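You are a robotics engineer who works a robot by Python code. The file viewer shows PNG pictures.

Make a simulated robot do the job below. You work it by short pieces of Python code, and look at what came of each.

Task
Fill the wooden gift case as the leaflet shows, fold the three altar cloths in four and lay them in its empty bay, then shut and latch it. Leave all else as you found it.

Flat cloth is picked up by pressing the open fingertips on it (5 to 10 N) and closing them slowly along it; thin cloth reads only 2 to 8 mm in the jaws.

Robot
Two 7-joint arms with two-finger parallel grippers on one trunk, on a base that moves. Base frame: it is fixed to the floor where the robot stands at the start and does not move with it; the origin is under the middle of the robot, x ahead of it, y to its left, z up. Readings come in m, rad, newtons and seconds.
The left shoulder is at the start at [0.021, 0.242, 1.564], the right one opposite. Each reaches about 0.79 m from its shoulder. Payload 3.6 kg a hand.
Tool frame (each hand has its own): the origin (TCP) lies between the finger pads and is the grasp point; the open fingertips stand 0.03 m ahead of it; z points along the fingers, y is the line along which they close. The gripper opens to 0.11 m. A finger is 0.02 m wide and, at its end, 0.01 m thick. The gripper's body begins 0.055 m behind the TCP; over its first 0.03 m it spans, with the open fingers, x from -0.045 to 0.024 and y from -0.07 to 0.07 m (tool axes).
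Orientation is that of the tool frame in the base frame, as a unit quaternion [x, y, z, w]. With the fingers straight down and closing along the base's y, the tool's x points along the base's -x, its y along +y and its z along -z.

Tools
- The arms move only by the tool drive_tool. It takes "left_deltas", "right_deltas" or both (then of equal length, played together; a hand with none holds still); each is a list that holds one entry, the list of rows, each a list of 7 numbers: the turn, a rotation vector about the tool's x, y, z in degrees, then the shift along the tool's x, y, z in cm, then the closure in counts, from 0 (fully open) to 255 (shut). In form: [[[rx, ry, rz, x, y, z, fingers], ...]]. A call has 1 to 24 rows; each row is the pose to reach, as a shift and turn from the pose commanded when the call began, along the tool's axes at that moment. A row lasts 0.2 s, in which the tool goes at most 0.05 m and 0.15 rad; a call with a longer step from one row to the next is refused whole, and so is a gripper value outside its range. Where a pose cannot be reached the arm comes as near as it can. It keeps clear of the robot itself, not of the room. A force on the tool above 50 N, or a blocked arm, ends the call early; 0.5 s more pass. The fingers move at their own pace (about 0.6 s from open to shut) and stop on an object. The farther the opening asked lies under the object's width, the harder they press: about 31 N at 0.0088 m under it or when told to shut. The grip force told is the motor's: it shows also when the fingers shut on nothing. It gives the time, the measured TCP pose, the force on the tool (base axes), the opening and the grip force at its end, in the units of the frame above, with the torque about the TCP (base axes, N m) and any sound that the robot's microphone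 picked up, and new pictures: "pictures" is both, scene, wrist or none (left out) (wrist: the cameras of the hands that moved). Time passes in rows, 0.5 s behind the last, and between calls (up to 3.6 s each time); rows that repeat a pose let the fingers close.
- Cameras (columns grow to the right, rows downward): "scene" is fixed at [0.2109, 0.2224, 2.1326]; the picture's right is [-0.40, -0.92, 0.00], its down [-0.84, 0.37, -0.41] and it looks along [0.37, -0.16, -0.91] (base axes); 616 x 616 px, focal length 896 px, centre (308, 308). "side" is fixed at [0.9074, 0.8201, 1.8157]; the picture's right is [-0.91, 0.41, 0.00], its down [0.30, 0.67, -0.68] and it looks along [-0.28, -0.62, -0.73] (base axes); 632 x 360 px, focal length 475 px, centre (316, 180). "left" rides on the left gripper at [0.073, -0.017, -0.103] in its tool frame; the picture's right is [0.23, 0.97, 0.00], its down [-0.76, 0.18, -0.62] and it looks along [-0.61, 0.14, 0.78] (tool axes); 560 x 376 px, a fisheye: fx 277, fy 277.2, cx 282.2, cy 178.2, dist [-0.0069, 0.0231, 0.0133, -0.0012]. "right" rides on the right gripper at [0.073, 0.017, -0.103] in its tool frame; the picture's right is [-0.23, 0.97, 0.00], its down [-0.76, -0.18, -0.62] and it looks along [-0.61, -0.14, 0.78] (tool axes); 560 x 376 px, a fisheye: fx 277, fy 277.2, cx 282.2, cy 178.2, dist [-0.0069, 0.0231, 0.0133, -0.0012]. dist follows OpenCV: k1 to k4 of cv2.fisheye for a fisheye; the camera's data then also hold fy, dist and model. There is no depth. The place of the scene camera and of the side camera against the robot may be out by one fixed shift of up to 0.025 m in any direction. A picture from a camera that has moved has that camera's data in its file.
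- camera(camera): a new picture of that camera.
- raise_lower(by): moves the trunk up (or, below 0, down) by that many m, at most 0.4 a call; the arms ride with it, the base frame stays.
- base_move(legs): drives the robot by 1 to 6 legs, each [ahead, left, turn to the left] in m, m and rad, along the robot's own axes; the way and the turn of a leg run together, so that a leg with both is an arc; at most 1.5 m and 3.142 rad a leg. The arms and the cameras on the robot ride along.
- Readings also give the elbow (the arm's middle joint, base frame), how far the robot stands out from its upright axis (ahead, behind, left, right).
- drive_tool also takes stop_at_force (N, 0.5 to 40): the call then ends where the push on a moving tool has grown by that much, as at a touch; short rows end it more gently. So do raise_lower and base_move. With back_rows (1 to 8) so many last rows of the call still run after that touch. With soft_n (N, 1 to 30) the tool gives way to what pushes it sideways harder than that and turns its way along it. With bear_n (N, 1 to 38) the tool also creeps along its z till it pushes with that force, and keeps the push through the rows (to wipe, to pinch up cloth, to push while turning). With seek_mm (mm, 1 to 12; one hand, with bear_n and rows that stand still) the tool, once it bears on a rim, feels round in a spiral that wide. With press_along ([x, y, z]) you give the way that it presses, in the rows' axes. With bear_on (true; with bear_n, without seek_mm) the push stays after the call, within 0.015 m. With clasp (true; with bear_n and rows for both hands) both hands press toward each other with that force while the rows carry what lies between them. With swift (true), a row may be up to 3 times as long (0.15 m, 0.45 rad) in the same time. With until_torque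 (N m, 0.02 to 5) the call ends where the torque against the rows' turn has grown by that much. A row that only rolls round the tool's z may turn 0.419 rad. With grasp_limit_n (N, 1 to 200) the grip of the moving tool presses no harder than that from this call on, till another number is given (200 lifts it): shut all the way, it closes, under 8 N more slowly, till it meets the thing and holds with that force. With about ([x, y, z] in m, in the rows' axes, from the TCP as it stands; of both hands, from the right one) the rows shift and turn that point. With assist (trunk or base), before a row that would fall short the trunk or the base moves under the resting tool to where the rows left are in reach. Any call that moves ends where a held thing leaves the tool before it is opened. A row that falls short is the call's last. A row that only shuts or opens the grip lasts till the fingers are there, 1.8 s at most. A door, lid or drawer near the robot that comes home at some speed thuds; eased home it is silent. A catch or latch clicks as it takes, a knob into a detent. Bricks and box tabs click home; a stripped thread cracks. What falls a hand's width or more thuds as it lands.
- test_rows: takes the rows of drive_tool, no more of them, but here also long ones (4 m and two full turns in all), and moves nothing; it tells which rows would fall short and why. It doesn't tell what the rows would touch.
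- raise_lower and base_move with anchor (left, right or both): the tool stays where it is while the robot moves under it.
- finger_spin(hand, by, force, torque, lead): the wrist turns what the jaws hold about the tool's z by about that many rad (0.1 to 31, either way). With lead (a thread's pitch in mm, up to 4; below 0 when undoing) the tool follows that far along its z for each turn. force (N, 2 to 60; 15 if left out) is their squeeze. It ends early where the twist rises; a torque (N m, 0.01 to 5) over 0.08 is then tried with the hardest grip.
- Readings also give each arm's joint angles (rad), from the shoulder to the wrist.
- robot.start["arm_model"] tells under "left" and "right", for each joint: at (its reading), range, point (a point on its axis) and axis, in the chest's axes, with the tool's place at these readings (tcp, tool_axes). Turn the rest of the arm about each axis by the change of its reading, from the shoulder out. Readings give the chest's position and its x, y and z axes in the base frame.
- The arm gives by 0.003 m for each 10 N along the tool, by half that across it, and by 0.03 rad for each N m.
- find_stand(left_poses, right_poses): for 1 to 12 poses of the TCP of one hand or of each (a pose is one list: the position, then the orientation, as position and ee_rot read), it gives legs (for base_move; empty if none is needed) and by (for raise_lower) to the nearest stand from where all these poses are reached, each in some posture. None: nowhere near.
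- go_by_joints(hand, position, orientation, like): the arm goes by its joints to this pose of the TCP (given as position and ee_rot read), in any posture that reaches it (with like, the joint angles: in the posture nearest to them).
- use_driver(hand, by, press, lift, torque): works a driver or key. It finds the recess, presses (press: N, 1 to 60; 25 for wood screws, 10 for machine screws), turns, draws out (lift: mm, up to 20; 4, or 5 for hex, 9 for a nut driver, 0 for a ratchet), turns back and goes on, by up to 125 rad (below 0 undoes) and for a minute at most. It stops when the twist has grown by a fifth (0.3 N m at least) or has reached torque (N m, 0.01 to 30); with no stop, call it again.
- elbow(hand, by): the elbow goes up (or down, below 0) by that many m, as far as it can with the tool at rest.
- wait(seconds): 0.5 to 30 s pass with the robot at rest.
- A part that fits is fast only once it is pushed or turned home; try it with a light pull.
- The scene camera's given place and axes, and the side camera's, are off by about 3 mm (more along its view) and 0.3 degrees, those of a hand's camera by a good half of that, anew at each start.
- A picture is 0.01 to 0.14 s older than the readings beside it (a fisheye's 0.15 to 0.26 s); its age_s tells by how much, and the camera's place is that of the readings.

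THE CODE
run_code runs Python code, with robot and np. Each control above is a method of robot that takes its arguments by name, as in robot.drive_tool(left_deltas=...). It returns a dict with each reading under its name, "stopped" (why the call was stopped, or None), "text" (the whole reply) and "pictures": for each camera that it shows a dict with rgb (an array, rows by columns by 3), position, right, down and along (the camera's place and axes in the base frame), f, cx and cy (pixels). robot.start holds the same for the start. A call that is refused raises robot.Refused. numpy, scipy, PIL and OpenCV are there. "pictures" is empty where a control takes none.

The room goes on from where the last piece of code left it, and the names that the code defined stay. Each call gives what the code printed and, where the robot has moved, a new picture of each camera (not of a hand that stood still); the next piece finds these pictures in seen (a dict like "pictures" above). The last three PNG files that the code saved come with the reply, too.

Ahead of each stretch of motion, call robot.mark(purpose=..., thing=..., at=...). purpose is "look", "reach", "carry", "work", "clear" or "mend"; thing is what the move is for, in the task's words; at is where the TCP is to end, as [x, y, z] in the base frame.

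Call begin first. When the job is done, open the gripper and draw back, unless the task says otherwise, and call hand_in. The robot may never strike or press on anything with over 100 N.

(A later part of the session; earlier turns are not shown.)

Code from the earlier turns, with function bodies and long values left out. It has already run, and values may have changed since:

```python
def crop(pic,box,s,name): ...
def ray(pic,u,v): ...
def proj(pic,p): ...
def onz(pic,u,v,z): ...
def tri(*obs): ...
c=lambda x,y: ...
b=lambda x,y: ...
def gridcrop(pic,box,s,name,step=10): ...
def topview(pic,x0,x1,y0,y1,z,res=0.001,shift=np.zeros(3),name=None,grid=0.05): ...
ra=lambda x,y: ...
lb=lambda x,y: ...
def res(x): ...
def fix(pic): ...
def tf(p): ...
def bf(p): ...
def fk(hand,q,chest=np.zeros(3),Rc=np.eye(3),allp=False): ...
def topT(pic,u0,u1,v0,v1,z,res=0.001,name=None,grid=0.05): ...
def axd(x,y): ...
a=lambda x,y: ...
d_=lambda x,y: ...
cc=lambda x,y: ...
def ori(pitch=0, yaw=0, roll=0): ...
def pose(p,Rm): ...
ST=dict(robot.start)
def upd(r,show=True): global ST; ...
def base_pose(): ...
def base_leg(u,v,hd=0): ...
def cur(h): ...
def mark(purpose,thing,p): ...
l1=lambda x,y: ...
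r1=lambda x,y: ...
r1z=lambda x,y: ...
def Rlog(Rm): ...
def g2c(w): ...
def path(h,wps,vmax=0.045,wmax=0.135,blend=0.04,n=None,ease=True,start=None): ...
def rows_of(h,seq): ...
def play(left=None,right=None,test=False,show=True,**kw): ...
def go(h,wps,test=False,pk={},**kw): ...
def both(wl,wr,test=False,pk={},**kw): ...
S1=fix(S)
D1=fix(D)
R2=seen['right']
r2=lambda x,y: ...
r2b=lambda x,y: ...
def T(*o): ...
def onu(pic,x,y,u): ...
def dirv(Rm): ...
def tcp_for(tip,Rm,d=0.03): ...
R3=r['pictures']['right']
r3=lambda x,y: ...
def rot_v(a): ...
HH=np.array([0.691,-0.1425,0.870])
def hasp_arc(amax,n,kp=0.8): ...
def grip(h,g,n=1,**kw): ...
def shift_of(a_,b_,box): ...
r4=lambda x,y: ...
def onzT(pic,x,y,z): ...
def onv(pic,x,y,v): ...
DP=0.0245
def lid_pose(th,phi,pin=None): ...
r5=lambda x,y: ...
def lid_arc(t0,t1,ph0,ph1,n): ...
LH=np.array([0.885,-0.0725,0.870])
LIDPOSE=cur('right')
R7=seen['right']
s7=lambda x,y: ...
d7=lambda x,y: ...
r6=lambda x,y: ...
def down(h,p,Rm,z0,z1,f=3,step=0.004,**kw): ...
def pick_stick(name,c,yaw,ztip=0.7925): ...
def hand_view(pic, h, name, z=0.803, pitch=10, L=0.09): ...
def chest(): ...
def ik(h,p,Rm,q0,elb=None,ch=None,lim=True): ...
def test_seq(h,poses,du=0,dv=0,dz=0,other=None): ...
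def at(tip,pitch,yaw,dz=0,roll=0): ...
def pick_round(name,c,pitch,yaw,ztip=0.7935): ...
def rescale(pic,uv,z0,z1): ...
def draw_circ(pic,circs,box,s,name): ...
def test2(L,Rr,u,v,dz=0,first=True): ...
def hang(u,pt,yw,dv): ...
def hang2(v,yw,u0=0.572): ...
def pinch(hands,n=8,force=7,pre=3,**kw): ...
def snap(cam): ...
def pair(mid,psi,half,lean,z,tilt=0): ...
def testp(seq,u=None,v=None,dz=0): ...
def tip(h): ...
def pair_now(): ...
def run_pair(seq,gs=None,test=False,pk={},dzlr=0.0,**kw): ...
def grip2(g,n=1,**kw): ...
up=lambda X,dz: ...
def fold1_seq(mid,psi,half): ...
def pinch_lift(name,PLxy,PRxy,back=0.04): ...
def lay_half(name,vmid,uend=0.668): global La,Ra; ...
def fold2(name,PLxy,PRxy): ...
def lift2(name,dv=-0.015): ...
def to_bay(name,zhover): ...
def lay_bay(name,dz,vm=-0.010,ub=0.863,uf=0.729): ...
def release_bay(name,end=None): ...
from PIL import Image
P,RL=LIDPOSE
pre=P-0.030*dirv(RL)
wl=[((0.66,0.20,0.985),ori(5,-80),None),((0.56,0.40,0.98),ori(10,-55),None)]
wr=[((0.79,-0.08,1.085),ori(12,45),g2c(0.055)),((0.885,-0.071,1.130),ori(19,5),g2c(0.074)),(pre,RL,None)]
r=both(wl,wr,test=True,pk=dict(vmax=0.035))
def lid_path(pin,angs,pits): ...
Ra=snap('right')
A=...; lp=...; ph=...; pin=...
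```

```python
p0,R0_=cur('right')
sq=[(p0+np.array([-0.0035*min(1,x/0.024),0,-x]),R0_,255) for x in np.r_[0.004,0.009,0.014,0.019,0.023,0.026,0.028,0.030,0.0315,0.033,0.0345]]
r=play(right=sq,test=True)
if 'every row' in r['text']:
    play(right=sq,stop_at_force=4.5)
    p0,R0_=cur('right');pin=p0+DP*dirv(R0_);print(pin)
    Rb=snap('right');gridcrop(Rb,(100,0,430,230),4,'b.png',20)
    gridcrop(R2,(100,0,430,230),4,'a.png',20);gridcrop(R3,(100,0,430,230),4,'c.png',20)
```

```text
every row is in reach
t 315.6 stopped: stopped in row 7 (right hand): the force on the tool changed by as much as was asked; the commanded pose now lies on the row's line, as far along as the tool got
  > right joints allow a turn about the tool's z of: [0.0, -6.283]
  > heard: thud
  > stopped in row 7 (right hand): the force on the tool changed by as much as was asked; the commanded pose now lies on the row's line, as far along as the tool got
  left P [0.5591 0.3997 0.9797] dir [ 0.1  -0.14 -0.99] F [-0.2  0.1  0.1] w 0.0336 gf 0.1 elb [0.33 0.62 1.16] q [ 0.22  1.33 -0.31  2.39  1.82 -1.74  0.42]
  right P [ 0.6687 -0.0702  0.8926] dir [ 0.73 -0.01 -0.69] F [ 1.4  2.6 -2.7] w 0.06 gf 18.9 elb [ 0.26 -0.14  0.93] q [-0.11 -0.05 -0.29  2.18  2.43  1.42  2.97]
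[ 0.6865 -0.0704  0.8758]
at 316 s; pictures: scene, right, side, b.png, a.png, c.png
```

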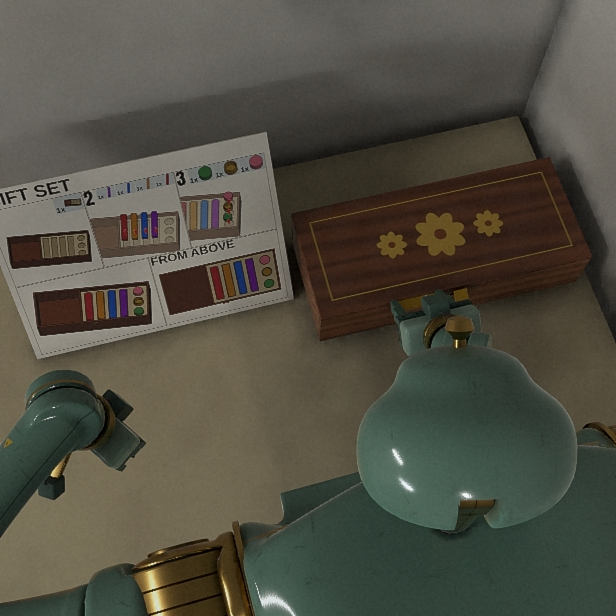

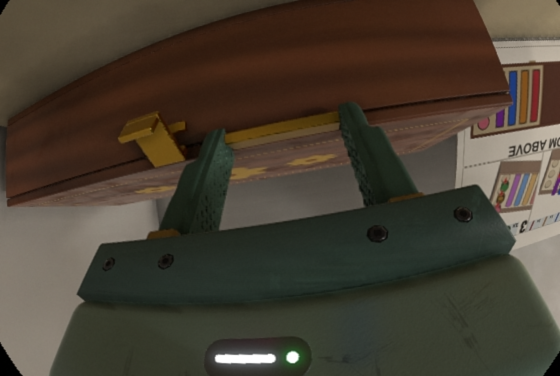

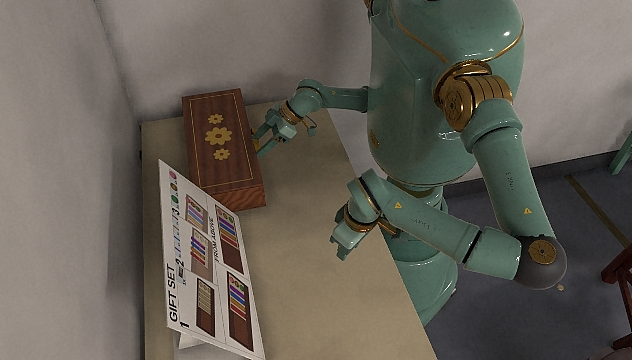

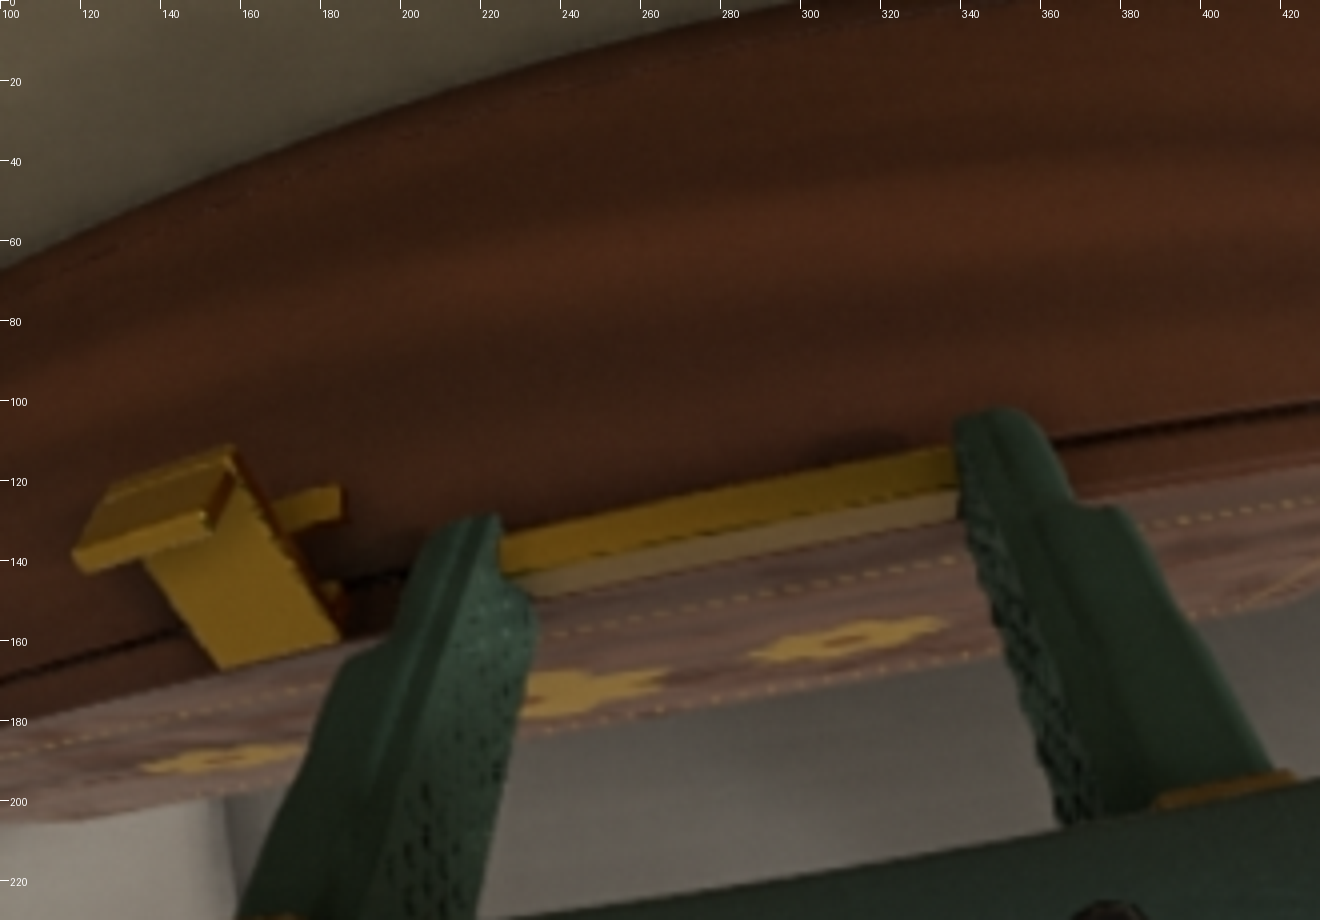

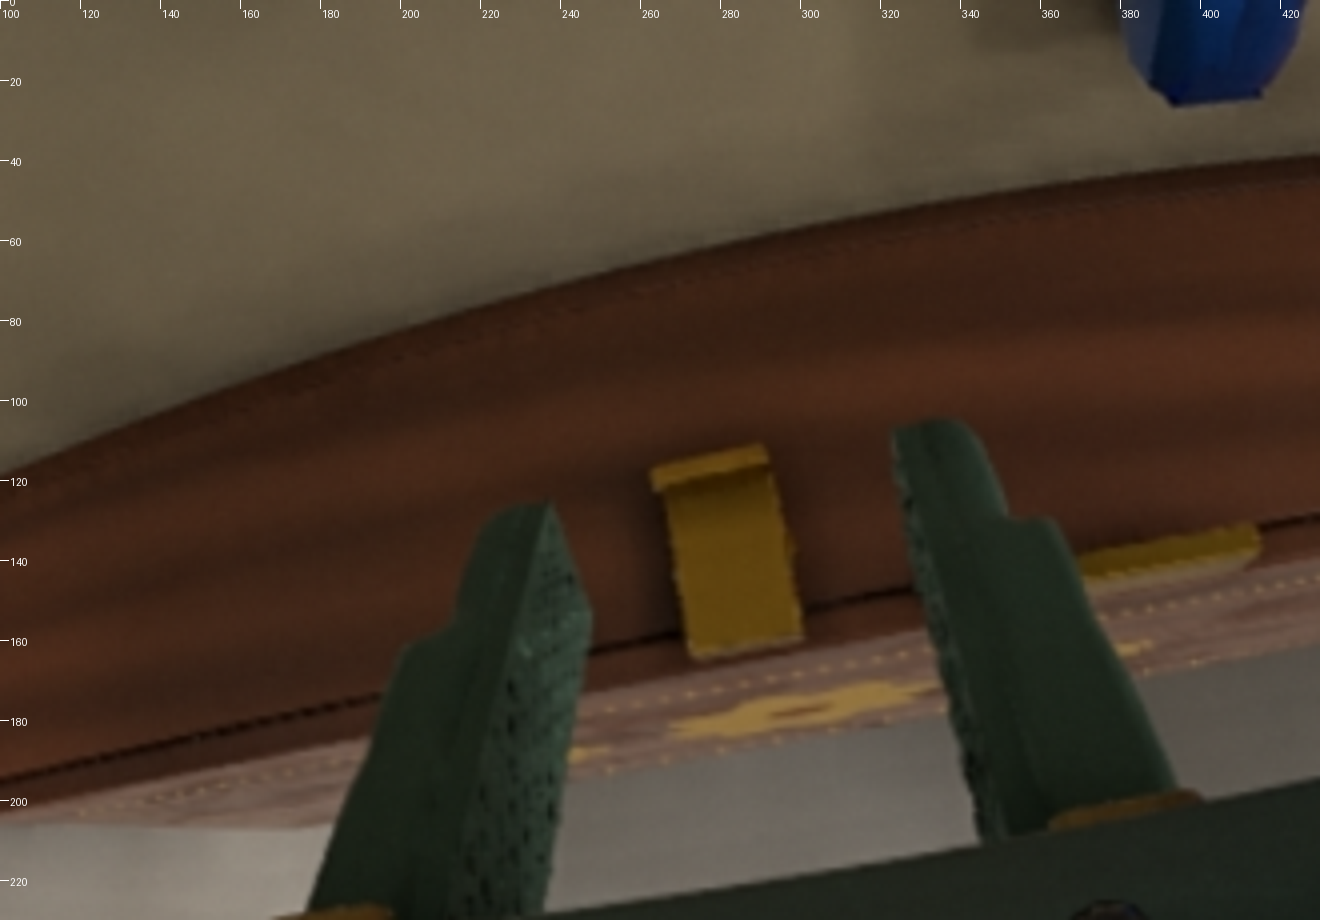

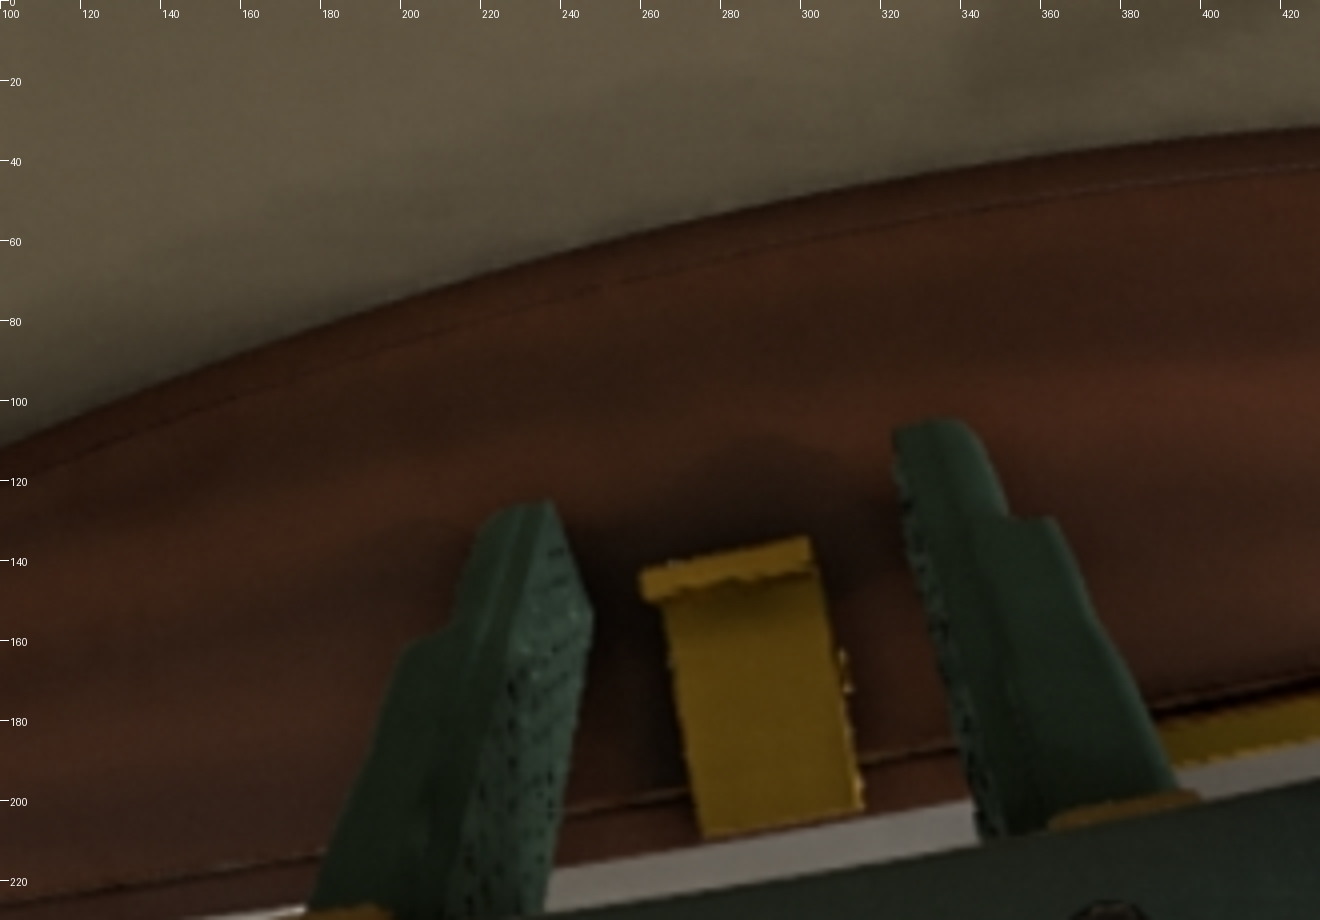

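```python
for nm,xy,v in [('lip top outer L',(152,131),-0.1315),('lip top outer R',(121,143),-0.1535),('lip low outer L',(151,127),-0.1315),('flap end L',(158,112),-0.1315),('flap top L',(185,159),-0.1315),('flap top R',(155,167),-0.1535)]:
    print(nm,onv(Rb,*xy,v))
print('closed:')
for nm,a_,b_ in [('lip low L',(291,111),(302,134)),('lip top L',(292,117),(303,142)),('lip top R',(264,123),(262,151)),('flap top L',(301,159),(316,202))]:
    print(nm,T((R2,*a_),(R3,*b_)))
Rm=ori(45);d=dirv(Rm)
def lip(a,r=0.033): return np.array([HH[0]-r*np.sin(np.radians(a)),-0.1425,HH[2]-r*np.cos(np.radians(a))])
p0,R0_=cur('right')
way=[(p0-0.04*dirv(R0_),R0_),(tcp_for(lip(80)+[-0.006,0.02,0.028],Rm),Rm),(tcp_for(lip(80)-0.008*d,Rm),Rm)]+[(tcp_for(lip(a),Rm),Rm) for a in(70,55,40,28,22)]
print(test_seq('right',way))
```

```text
lip top outer L [ 0.6588 -0.1315  0.8635]
lip top outer R [ 0.6593 -0.1535  0.8645]
lip low outer L [ 0.658  -0.1315  0.8615]
flap end L [ 0.6654 -0.1315  0.8512]
flap top L [ 0.6924 -0.1315  0.8735]
flap top R [ 0.6914 -0.1535  0.8744]
closed:
lip low L (array([ 0.6761, -0.1322,  0.8367]), [0.0001, 0.0001])
lip top L (array([ 0.6805, -0.1325,  0.8401]), [0.0001, 0.0001])
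lip top R (array([ 0.6786, -0.1546,  0.841 ]), [0.0001, 0.0001])
flap top L (array([ 0.6898, -0.1319,  0.8724]), [0.0001, 0.0001])
every row is in reach
at 316 s; pictures: scene, side
```

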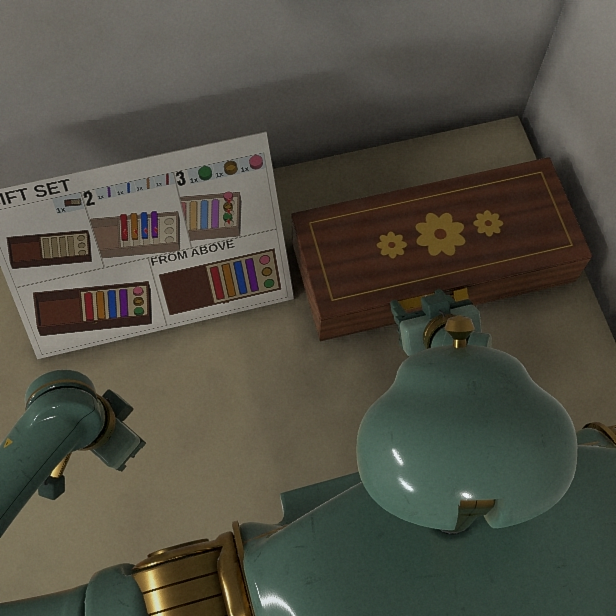

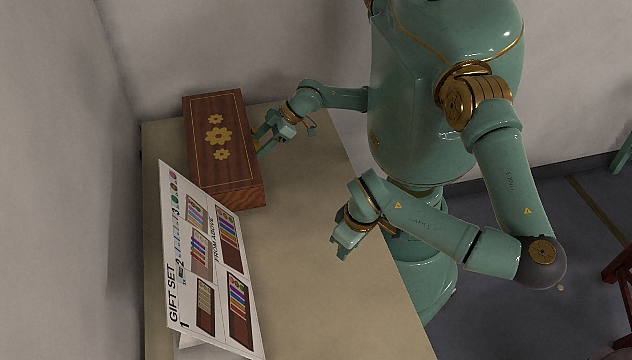

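```python
mark('clear','lid of the gift case',way[0][0])
grip('right',g2c(0.070),1,grasp_limit_n=200)
p0,R0_=cur('right')
wr=[(p0-0.032*dirv(R0_)+[0,0,0.004],R0_,g2c(0.070)),(tcp_for(lip(80)+[-0.008,0.02,0.030],Rm),Rm,g2c(0.02)),(tcp_for(lip(80)-0.010*d,Rm),Rm,255)]
r=go('right',wr,test=True,pk=dict(vmax=0.016,blend=0.015))
if 'every row' in r['text']:
    mark('reach','latch of the gift case',wr[-1][0])
    go('right',wr,pk=dict(vmax=0.016,blend=0.015))
    print(tip('right'))
    Rc=snap('right');gridcrop(Rc,(180,40,400,220),5,'a.png',20);gridcrop(snap('side'),(220,90,320,180),9,'b.png')
```

```text
t 316.8 stopped: None
  > right joints allow a turn about the tool's z of: [0.0, -6.283]
  left P [0.5589 0.3995 0.9798] dir [ 0.1  -0.14 -0.99] F [0.1 0.1 0.3] w 0.0336 gf 0.0 elb [0.33 0.62 1.16] q [ 0.22  1.33 -0.31  2.39  1.82 -1.74  0.42]
  right P [ 0.668  -0.0697  0.8921] dir [ 0.73 -0.   -0.68] F [-0.7 -0.3 -1.2] w 0.07 gf 0.2 elb [ 0.26 -0.14  0.93] q [-0.11 -0.05 -0.29  2.18  2.44  1.41  2.98]
every row is in reach
t 318.9 stopped: None
  > right joints allow a turn about the tool's z of: [0.0, -6.283]
  left P [0.5589 0.3994 0.9798] dir [ 0.1  -0.14 -0.99] F [-0.1  0.1  0.1] w 0.0336 gf 0.1 elb [0.33 0.62 1.16] q [ 0.22  1.32 -0.31  2.38  1.82 -1.74  0.42]
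  right P [ 0.6306 -0.1426  0.8924] dir [ 0.7   0.   -0.71] F [-0.4  0.1 -1.2] w 0.0 gf 24.3 elb [ 0.22 -0.15  0.94] q [-0.25 -0.05 -0.03  2.33  2.67  1.41  2.74]
[ 0.6517 -0.1425  0.8711]
at 319 s; pictures: scene, right, side, a.png, b.png
```

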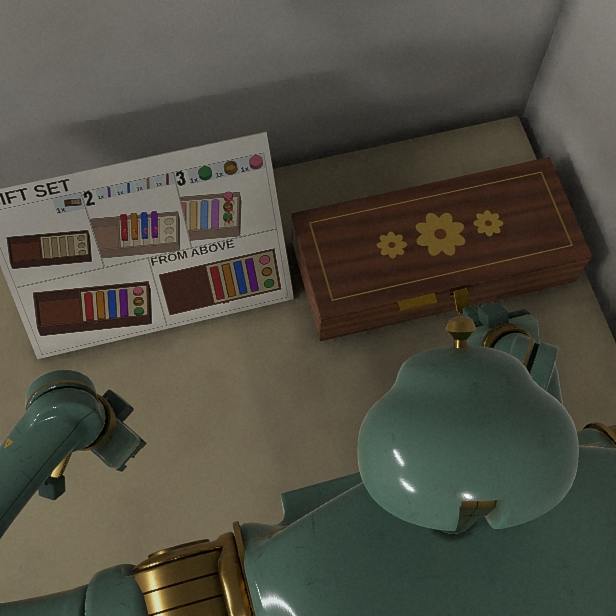

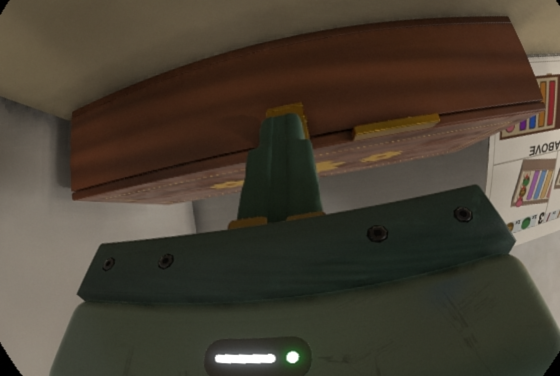

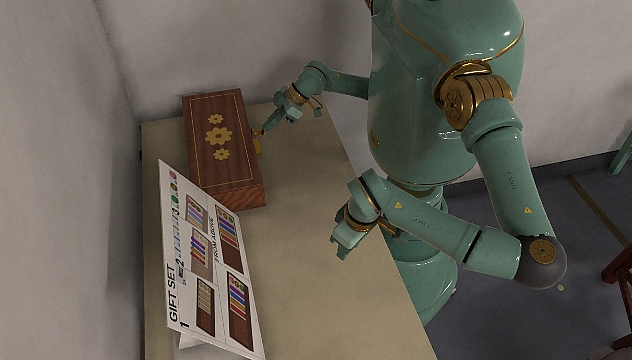

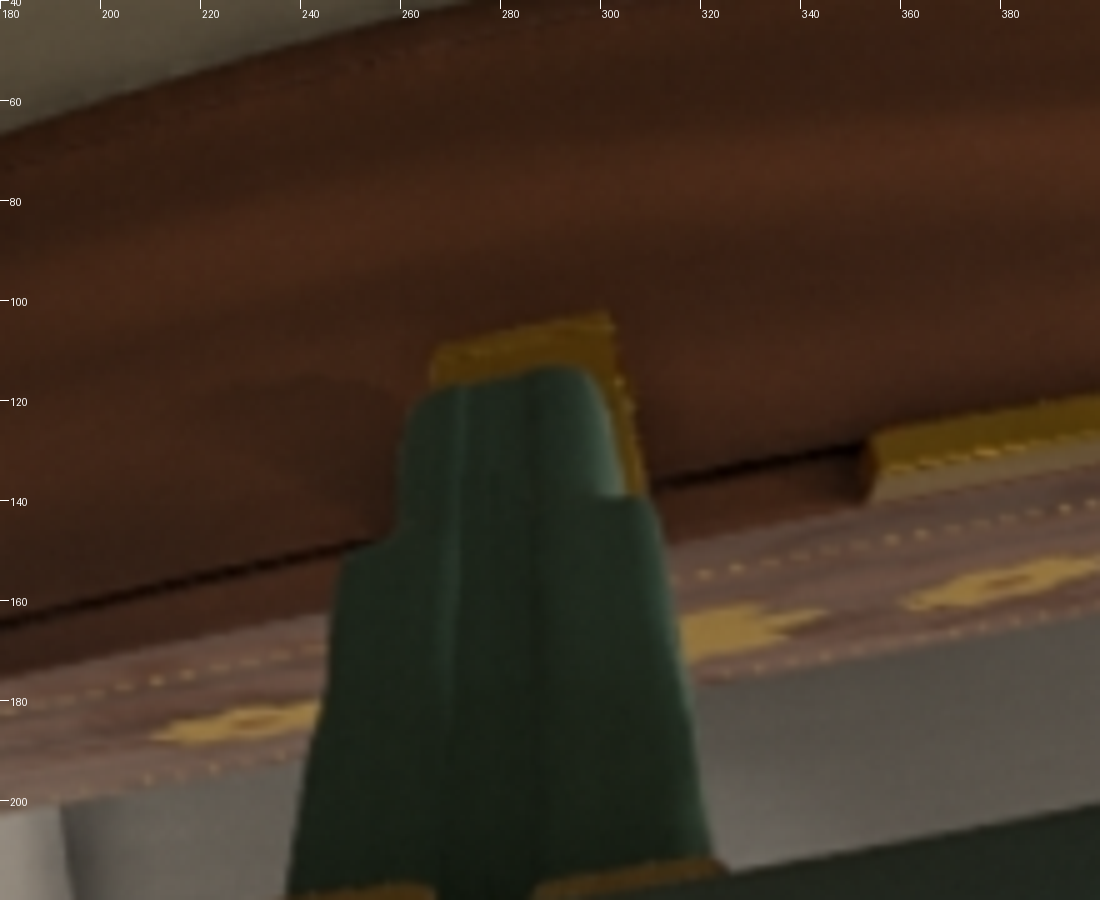

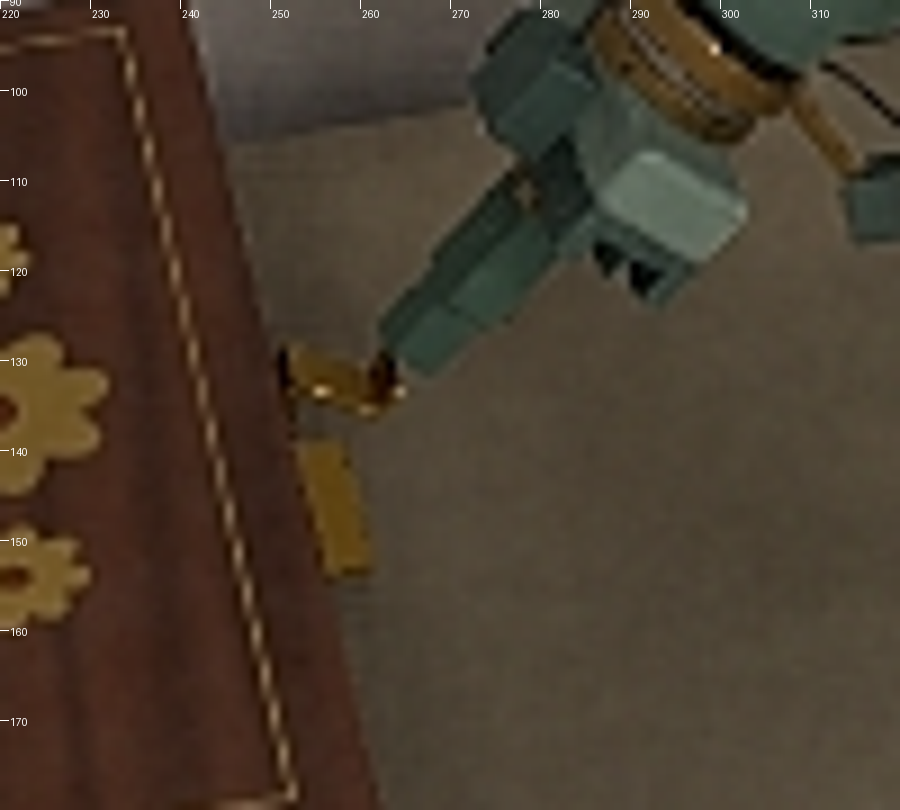

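```python
sq=[(tcp_for(lip(80)-0.005*d,Rm),Rm,255)]+[(tcp_for(lip(a),Rm),Rm,255) for a in(80,73,66,59,52,46,41,37,33,30,27,24,21,18)]
r=play(right=sq,test=True)
if 'every row' in r['text']:
    mark('work','latch of the gift case',tcp_for(lip(28),Rm))
    play(right=sq,stop_at_force=7)
    print(tip('right'),lip(28))
    Rc=snap('right');gridcrop(Rc,(180,40,400,220),5,'a.png',20);gridcrop(snap('side'),(220,90,320,180),9,'b.png')
```

```text
every row is in reach
t 322.2 stopped: stopped in row 14 (right hand): the force on the tool changed by as much as was asked; the commanded pose now lies on the row's line, as far along as the tool got
  > right joints allow a turn about the tool's z of: [0.0, -6.283]
  > heard: click
  > stopped in row 14 (right hand): the force on the tool changed by as much as was asked; the commanded pose now lies on the row's line, as far along as the tool got
  left P [0.5586 0.3994 0.98  ] dir [ 0.1  -0.14 -0.99] F [0.2 0.1 0.3] w 0.0336 gf 0.0 elb [0.33 0.62 1.16] q [ 0.22  1.32 -0.31  2.38  1.82 -1.74  0.42]
  right P [ 0.6526 -0.1427  0.863 ] dir [ 0.7   0.   -0.71] F [-2.6 -0.4 -0.7] w 0.0 gf 24.1 elb [ 0.24 -0.15  0.94] q [-0.2  -0.04 -0.03  2.19  2.72  1.3   2.79]
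[ 0.6737 -0.1426  0.8417] [ 0.6755 -0.1425  0.8409]
at 322 s; pictures: scene, right, side, a.png, b.png
```

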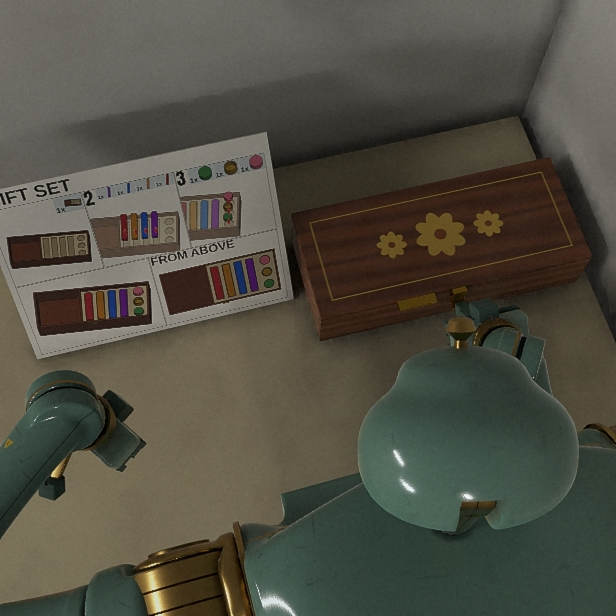

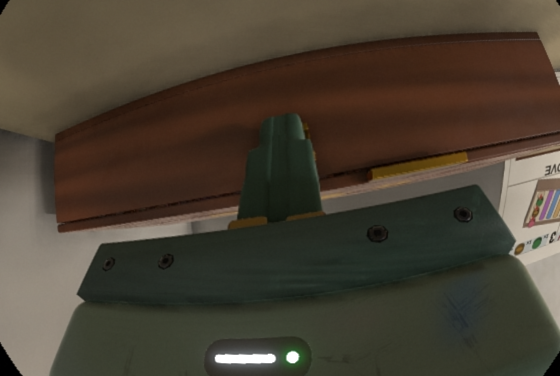

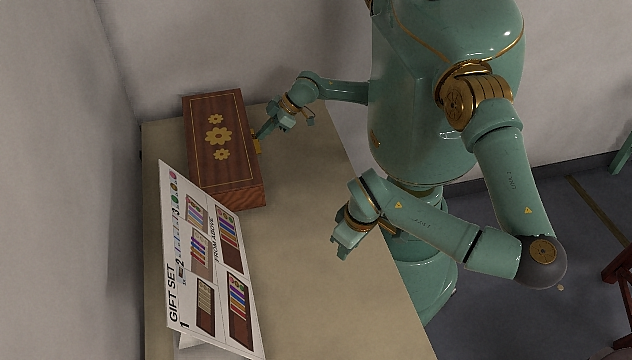

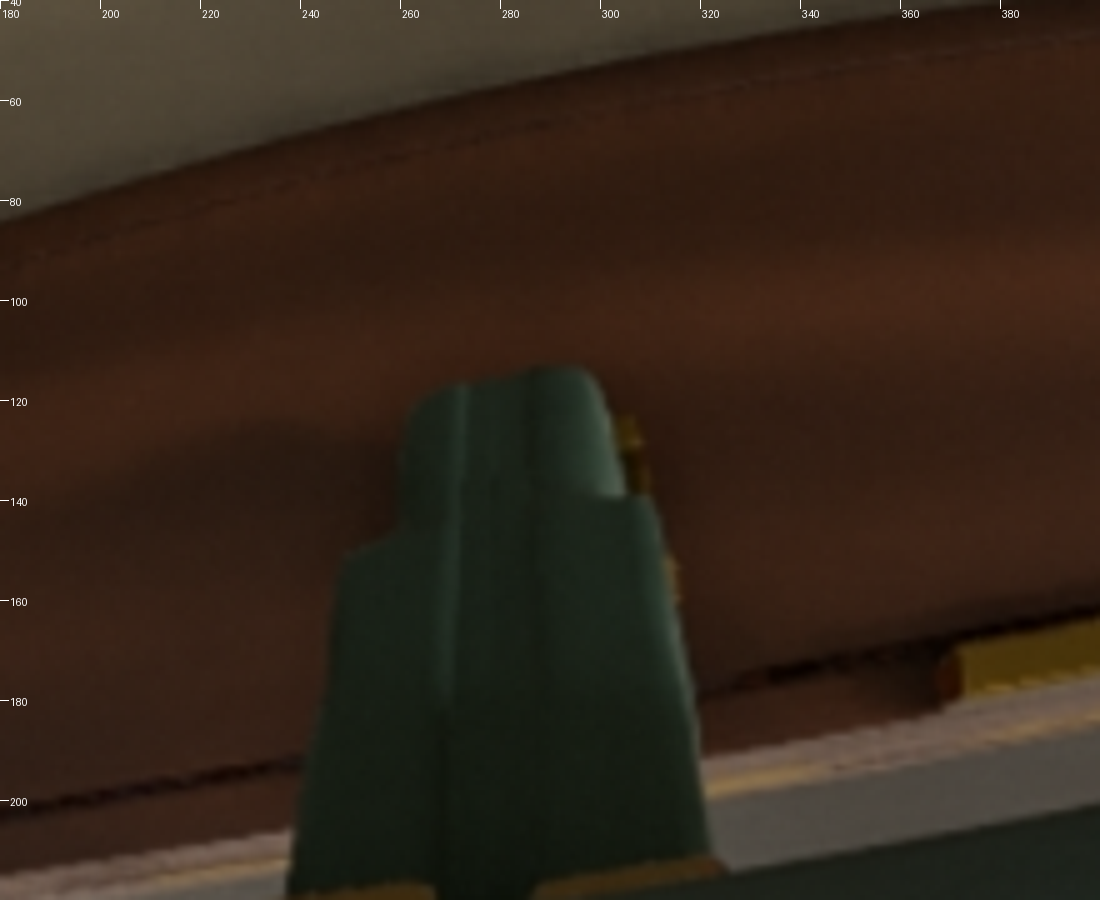

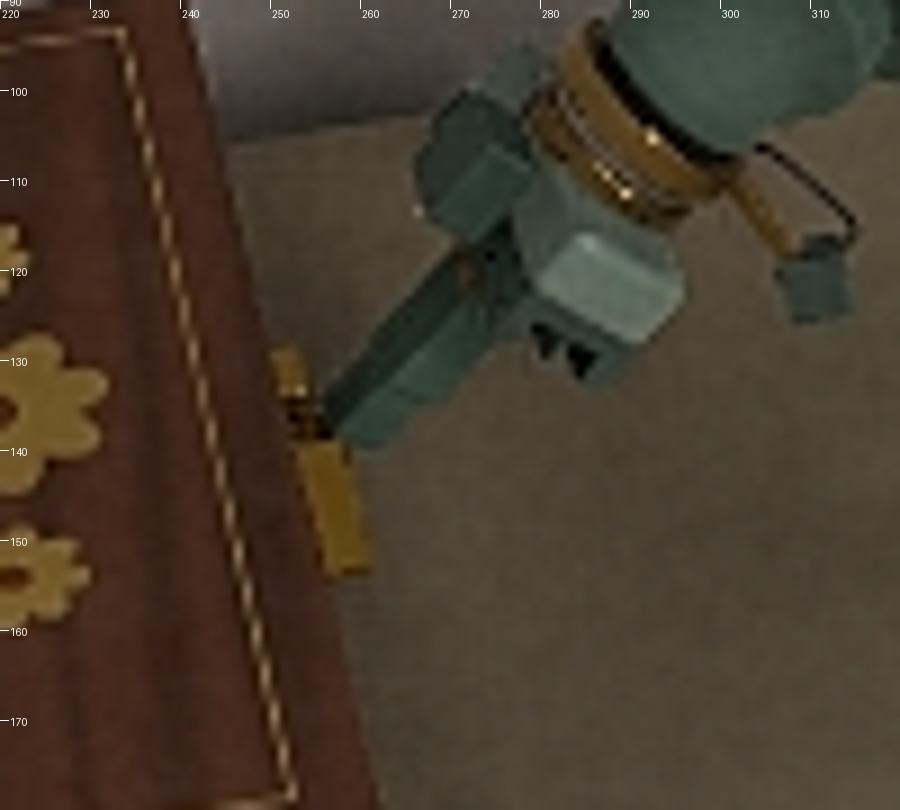

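```python
p0,R0_=cur('right')
cam=np.array([0.073,0.017,-0.103]);R50=ori(50)
pR2=tf(np.array(R2['position'])-R50@cam);print(pR2)
wr=[(p0-0.02*dirv(R0_),R0_,255),(pR2,ori(48),g2c(0.06))]
r=go('right',wr,test=True,pk=dict(vmax=0.02))
if 'every row' in r['text']:
    mark('clear','latch of the gift case',pR2)
    go('right',wr,pk=dict(vmax=0.02))
    Rd=snap('right');gridcrop(Rd,(200,80,400,200),6,'a.png',20);gridcrop(R2,(200,80,400,200),6,'b.png',20)
    Sn=snap('scene');Dn=snap('side')
    A_=np.hstack([S1['rgb'][260:340,380:500],Sn['rgb'][260:340,380:500]]);B_=np.hstack([D1['rgb'][100:180,200:320],Dn['rgb'][100:180,200:320]])
    Image.fromarray(np.vstack([A_,B_])).resize((1440,960),Image.BICUBIC).save('c.png')
```

```text
[ 0.6021 -0.1356  0.9017]
every row is in reach
t 324.2 stopped: None
  > right joints allow a turn about the tool's z of: [0.0, -6.283]
  left P [0.5588 0.3995 0.9799] dir [ 0.1  -0.14 -0.99] F [-0.3 -0.1  0.2] w 0.0336 gf 0.1 elb [0.33 0.62 1.16] q [ 0.22  1.32 -0.31  2.38  1.82 -1.74  0.42]
  right P [ 0.6016 -0.1354  0.9011] dir [ 0.74 -0.   -0.67] F [ 0.1 -0.3 -1.2] w 0.0596 gf 0.1 elb [ 0.18 -0.14  0.96] q [-0.39 -0.08 -0.06  2.42  2.68  1.28  2.79]
at 324 s; pictures: scene, right, side, a.png, b.png, c.png
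```

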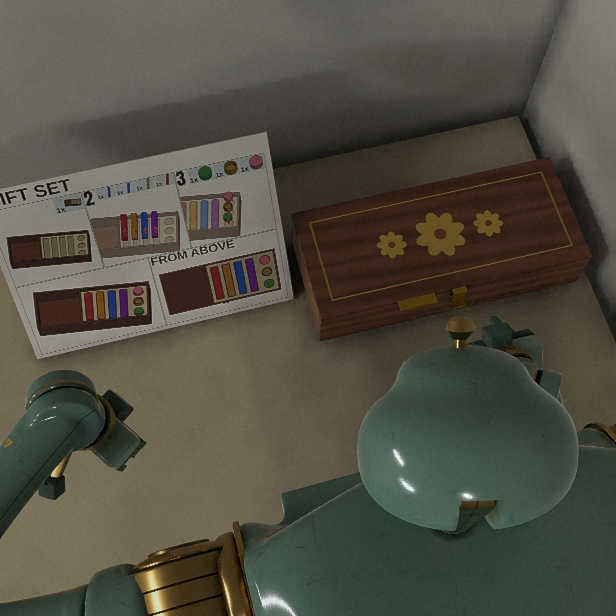

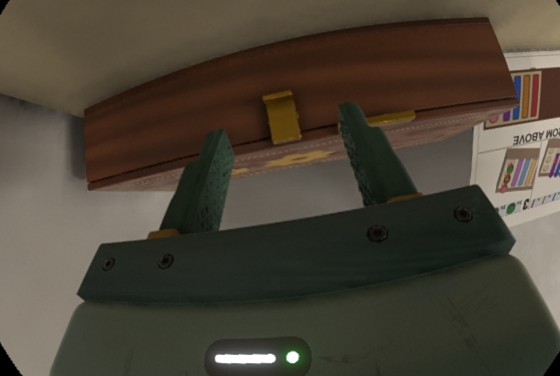

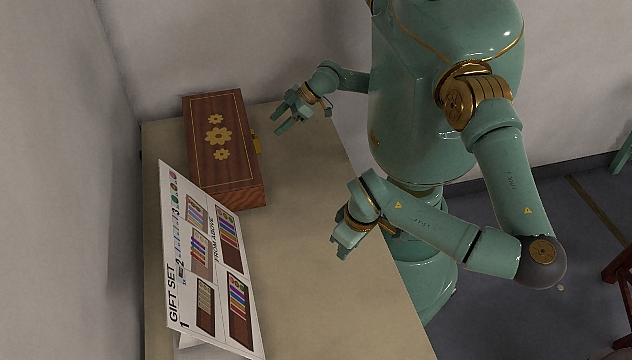

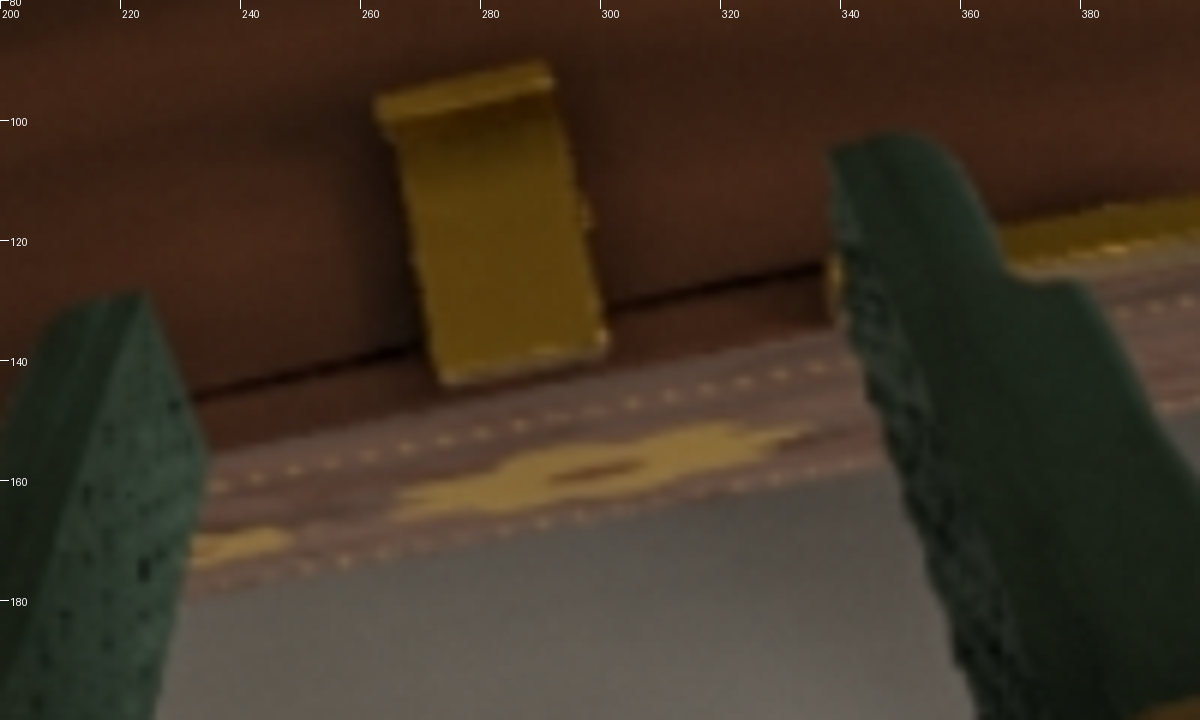

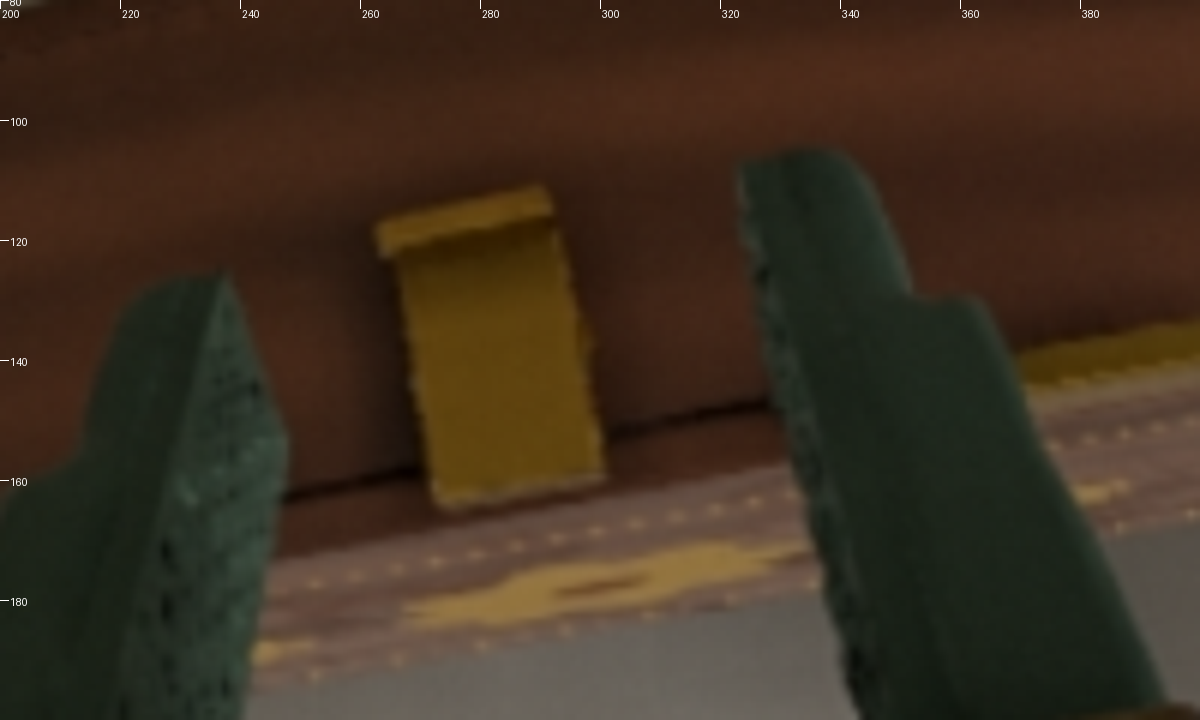

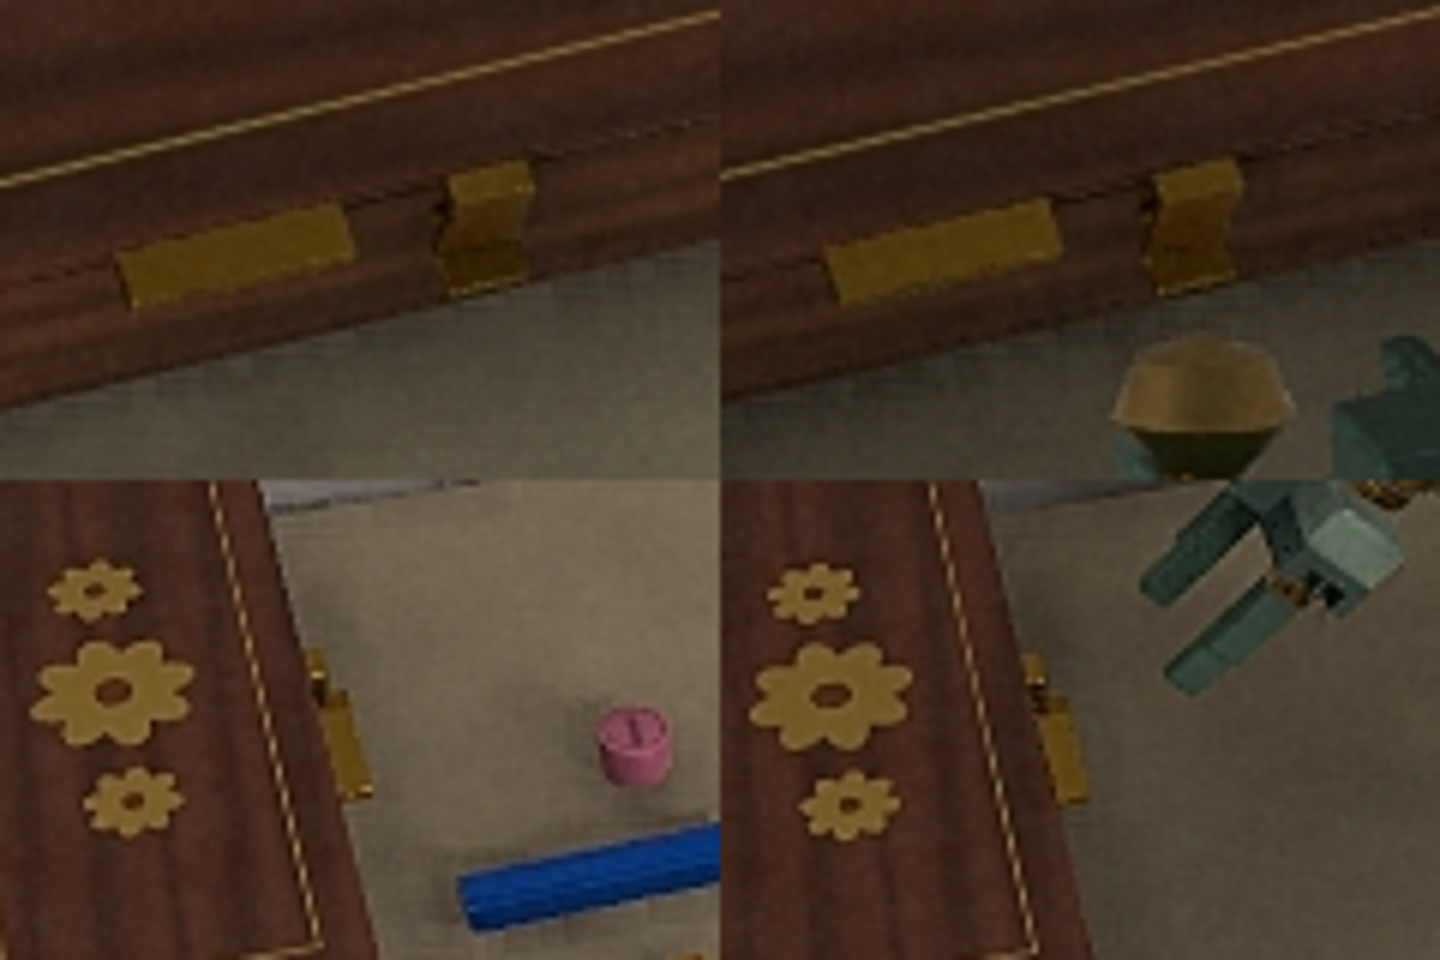

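```python
pl,Rl=cur('left')
wl=[(pl,Rl,0)];wr=[((0.57,-0.15,0.99),ori(30),0)]
r=both(wl,wr,test=True,pk=dict(vmax=0.025))
if 'every row' in r['text']:
    mark('clear','gift case',wr[-1][0])
    both(wl,wr,pk=dict(vmax=0.025))
Sn=snap('scene');Dn=snap('side')
Image.fromarray(np.hstack([S1['rgb'],Sn['rgb']])).save('a.png');Image.fromarray(np.vstack([D1['rgb'],Dn['rgb']])).save('b.png')
```

```text
right hand would fall short: row 2, 3, 4, 5, 6 (row 2: joint 4 at its end (1 is at the shoulder); short by 0.006 m and 0.017 rad; the last pose is in reach with the trunk moved by 0.1 m; with assist the robot looks for a place from which the rows are in reach)
at 324 s; pictures: scene, side, a.png, b.png
```

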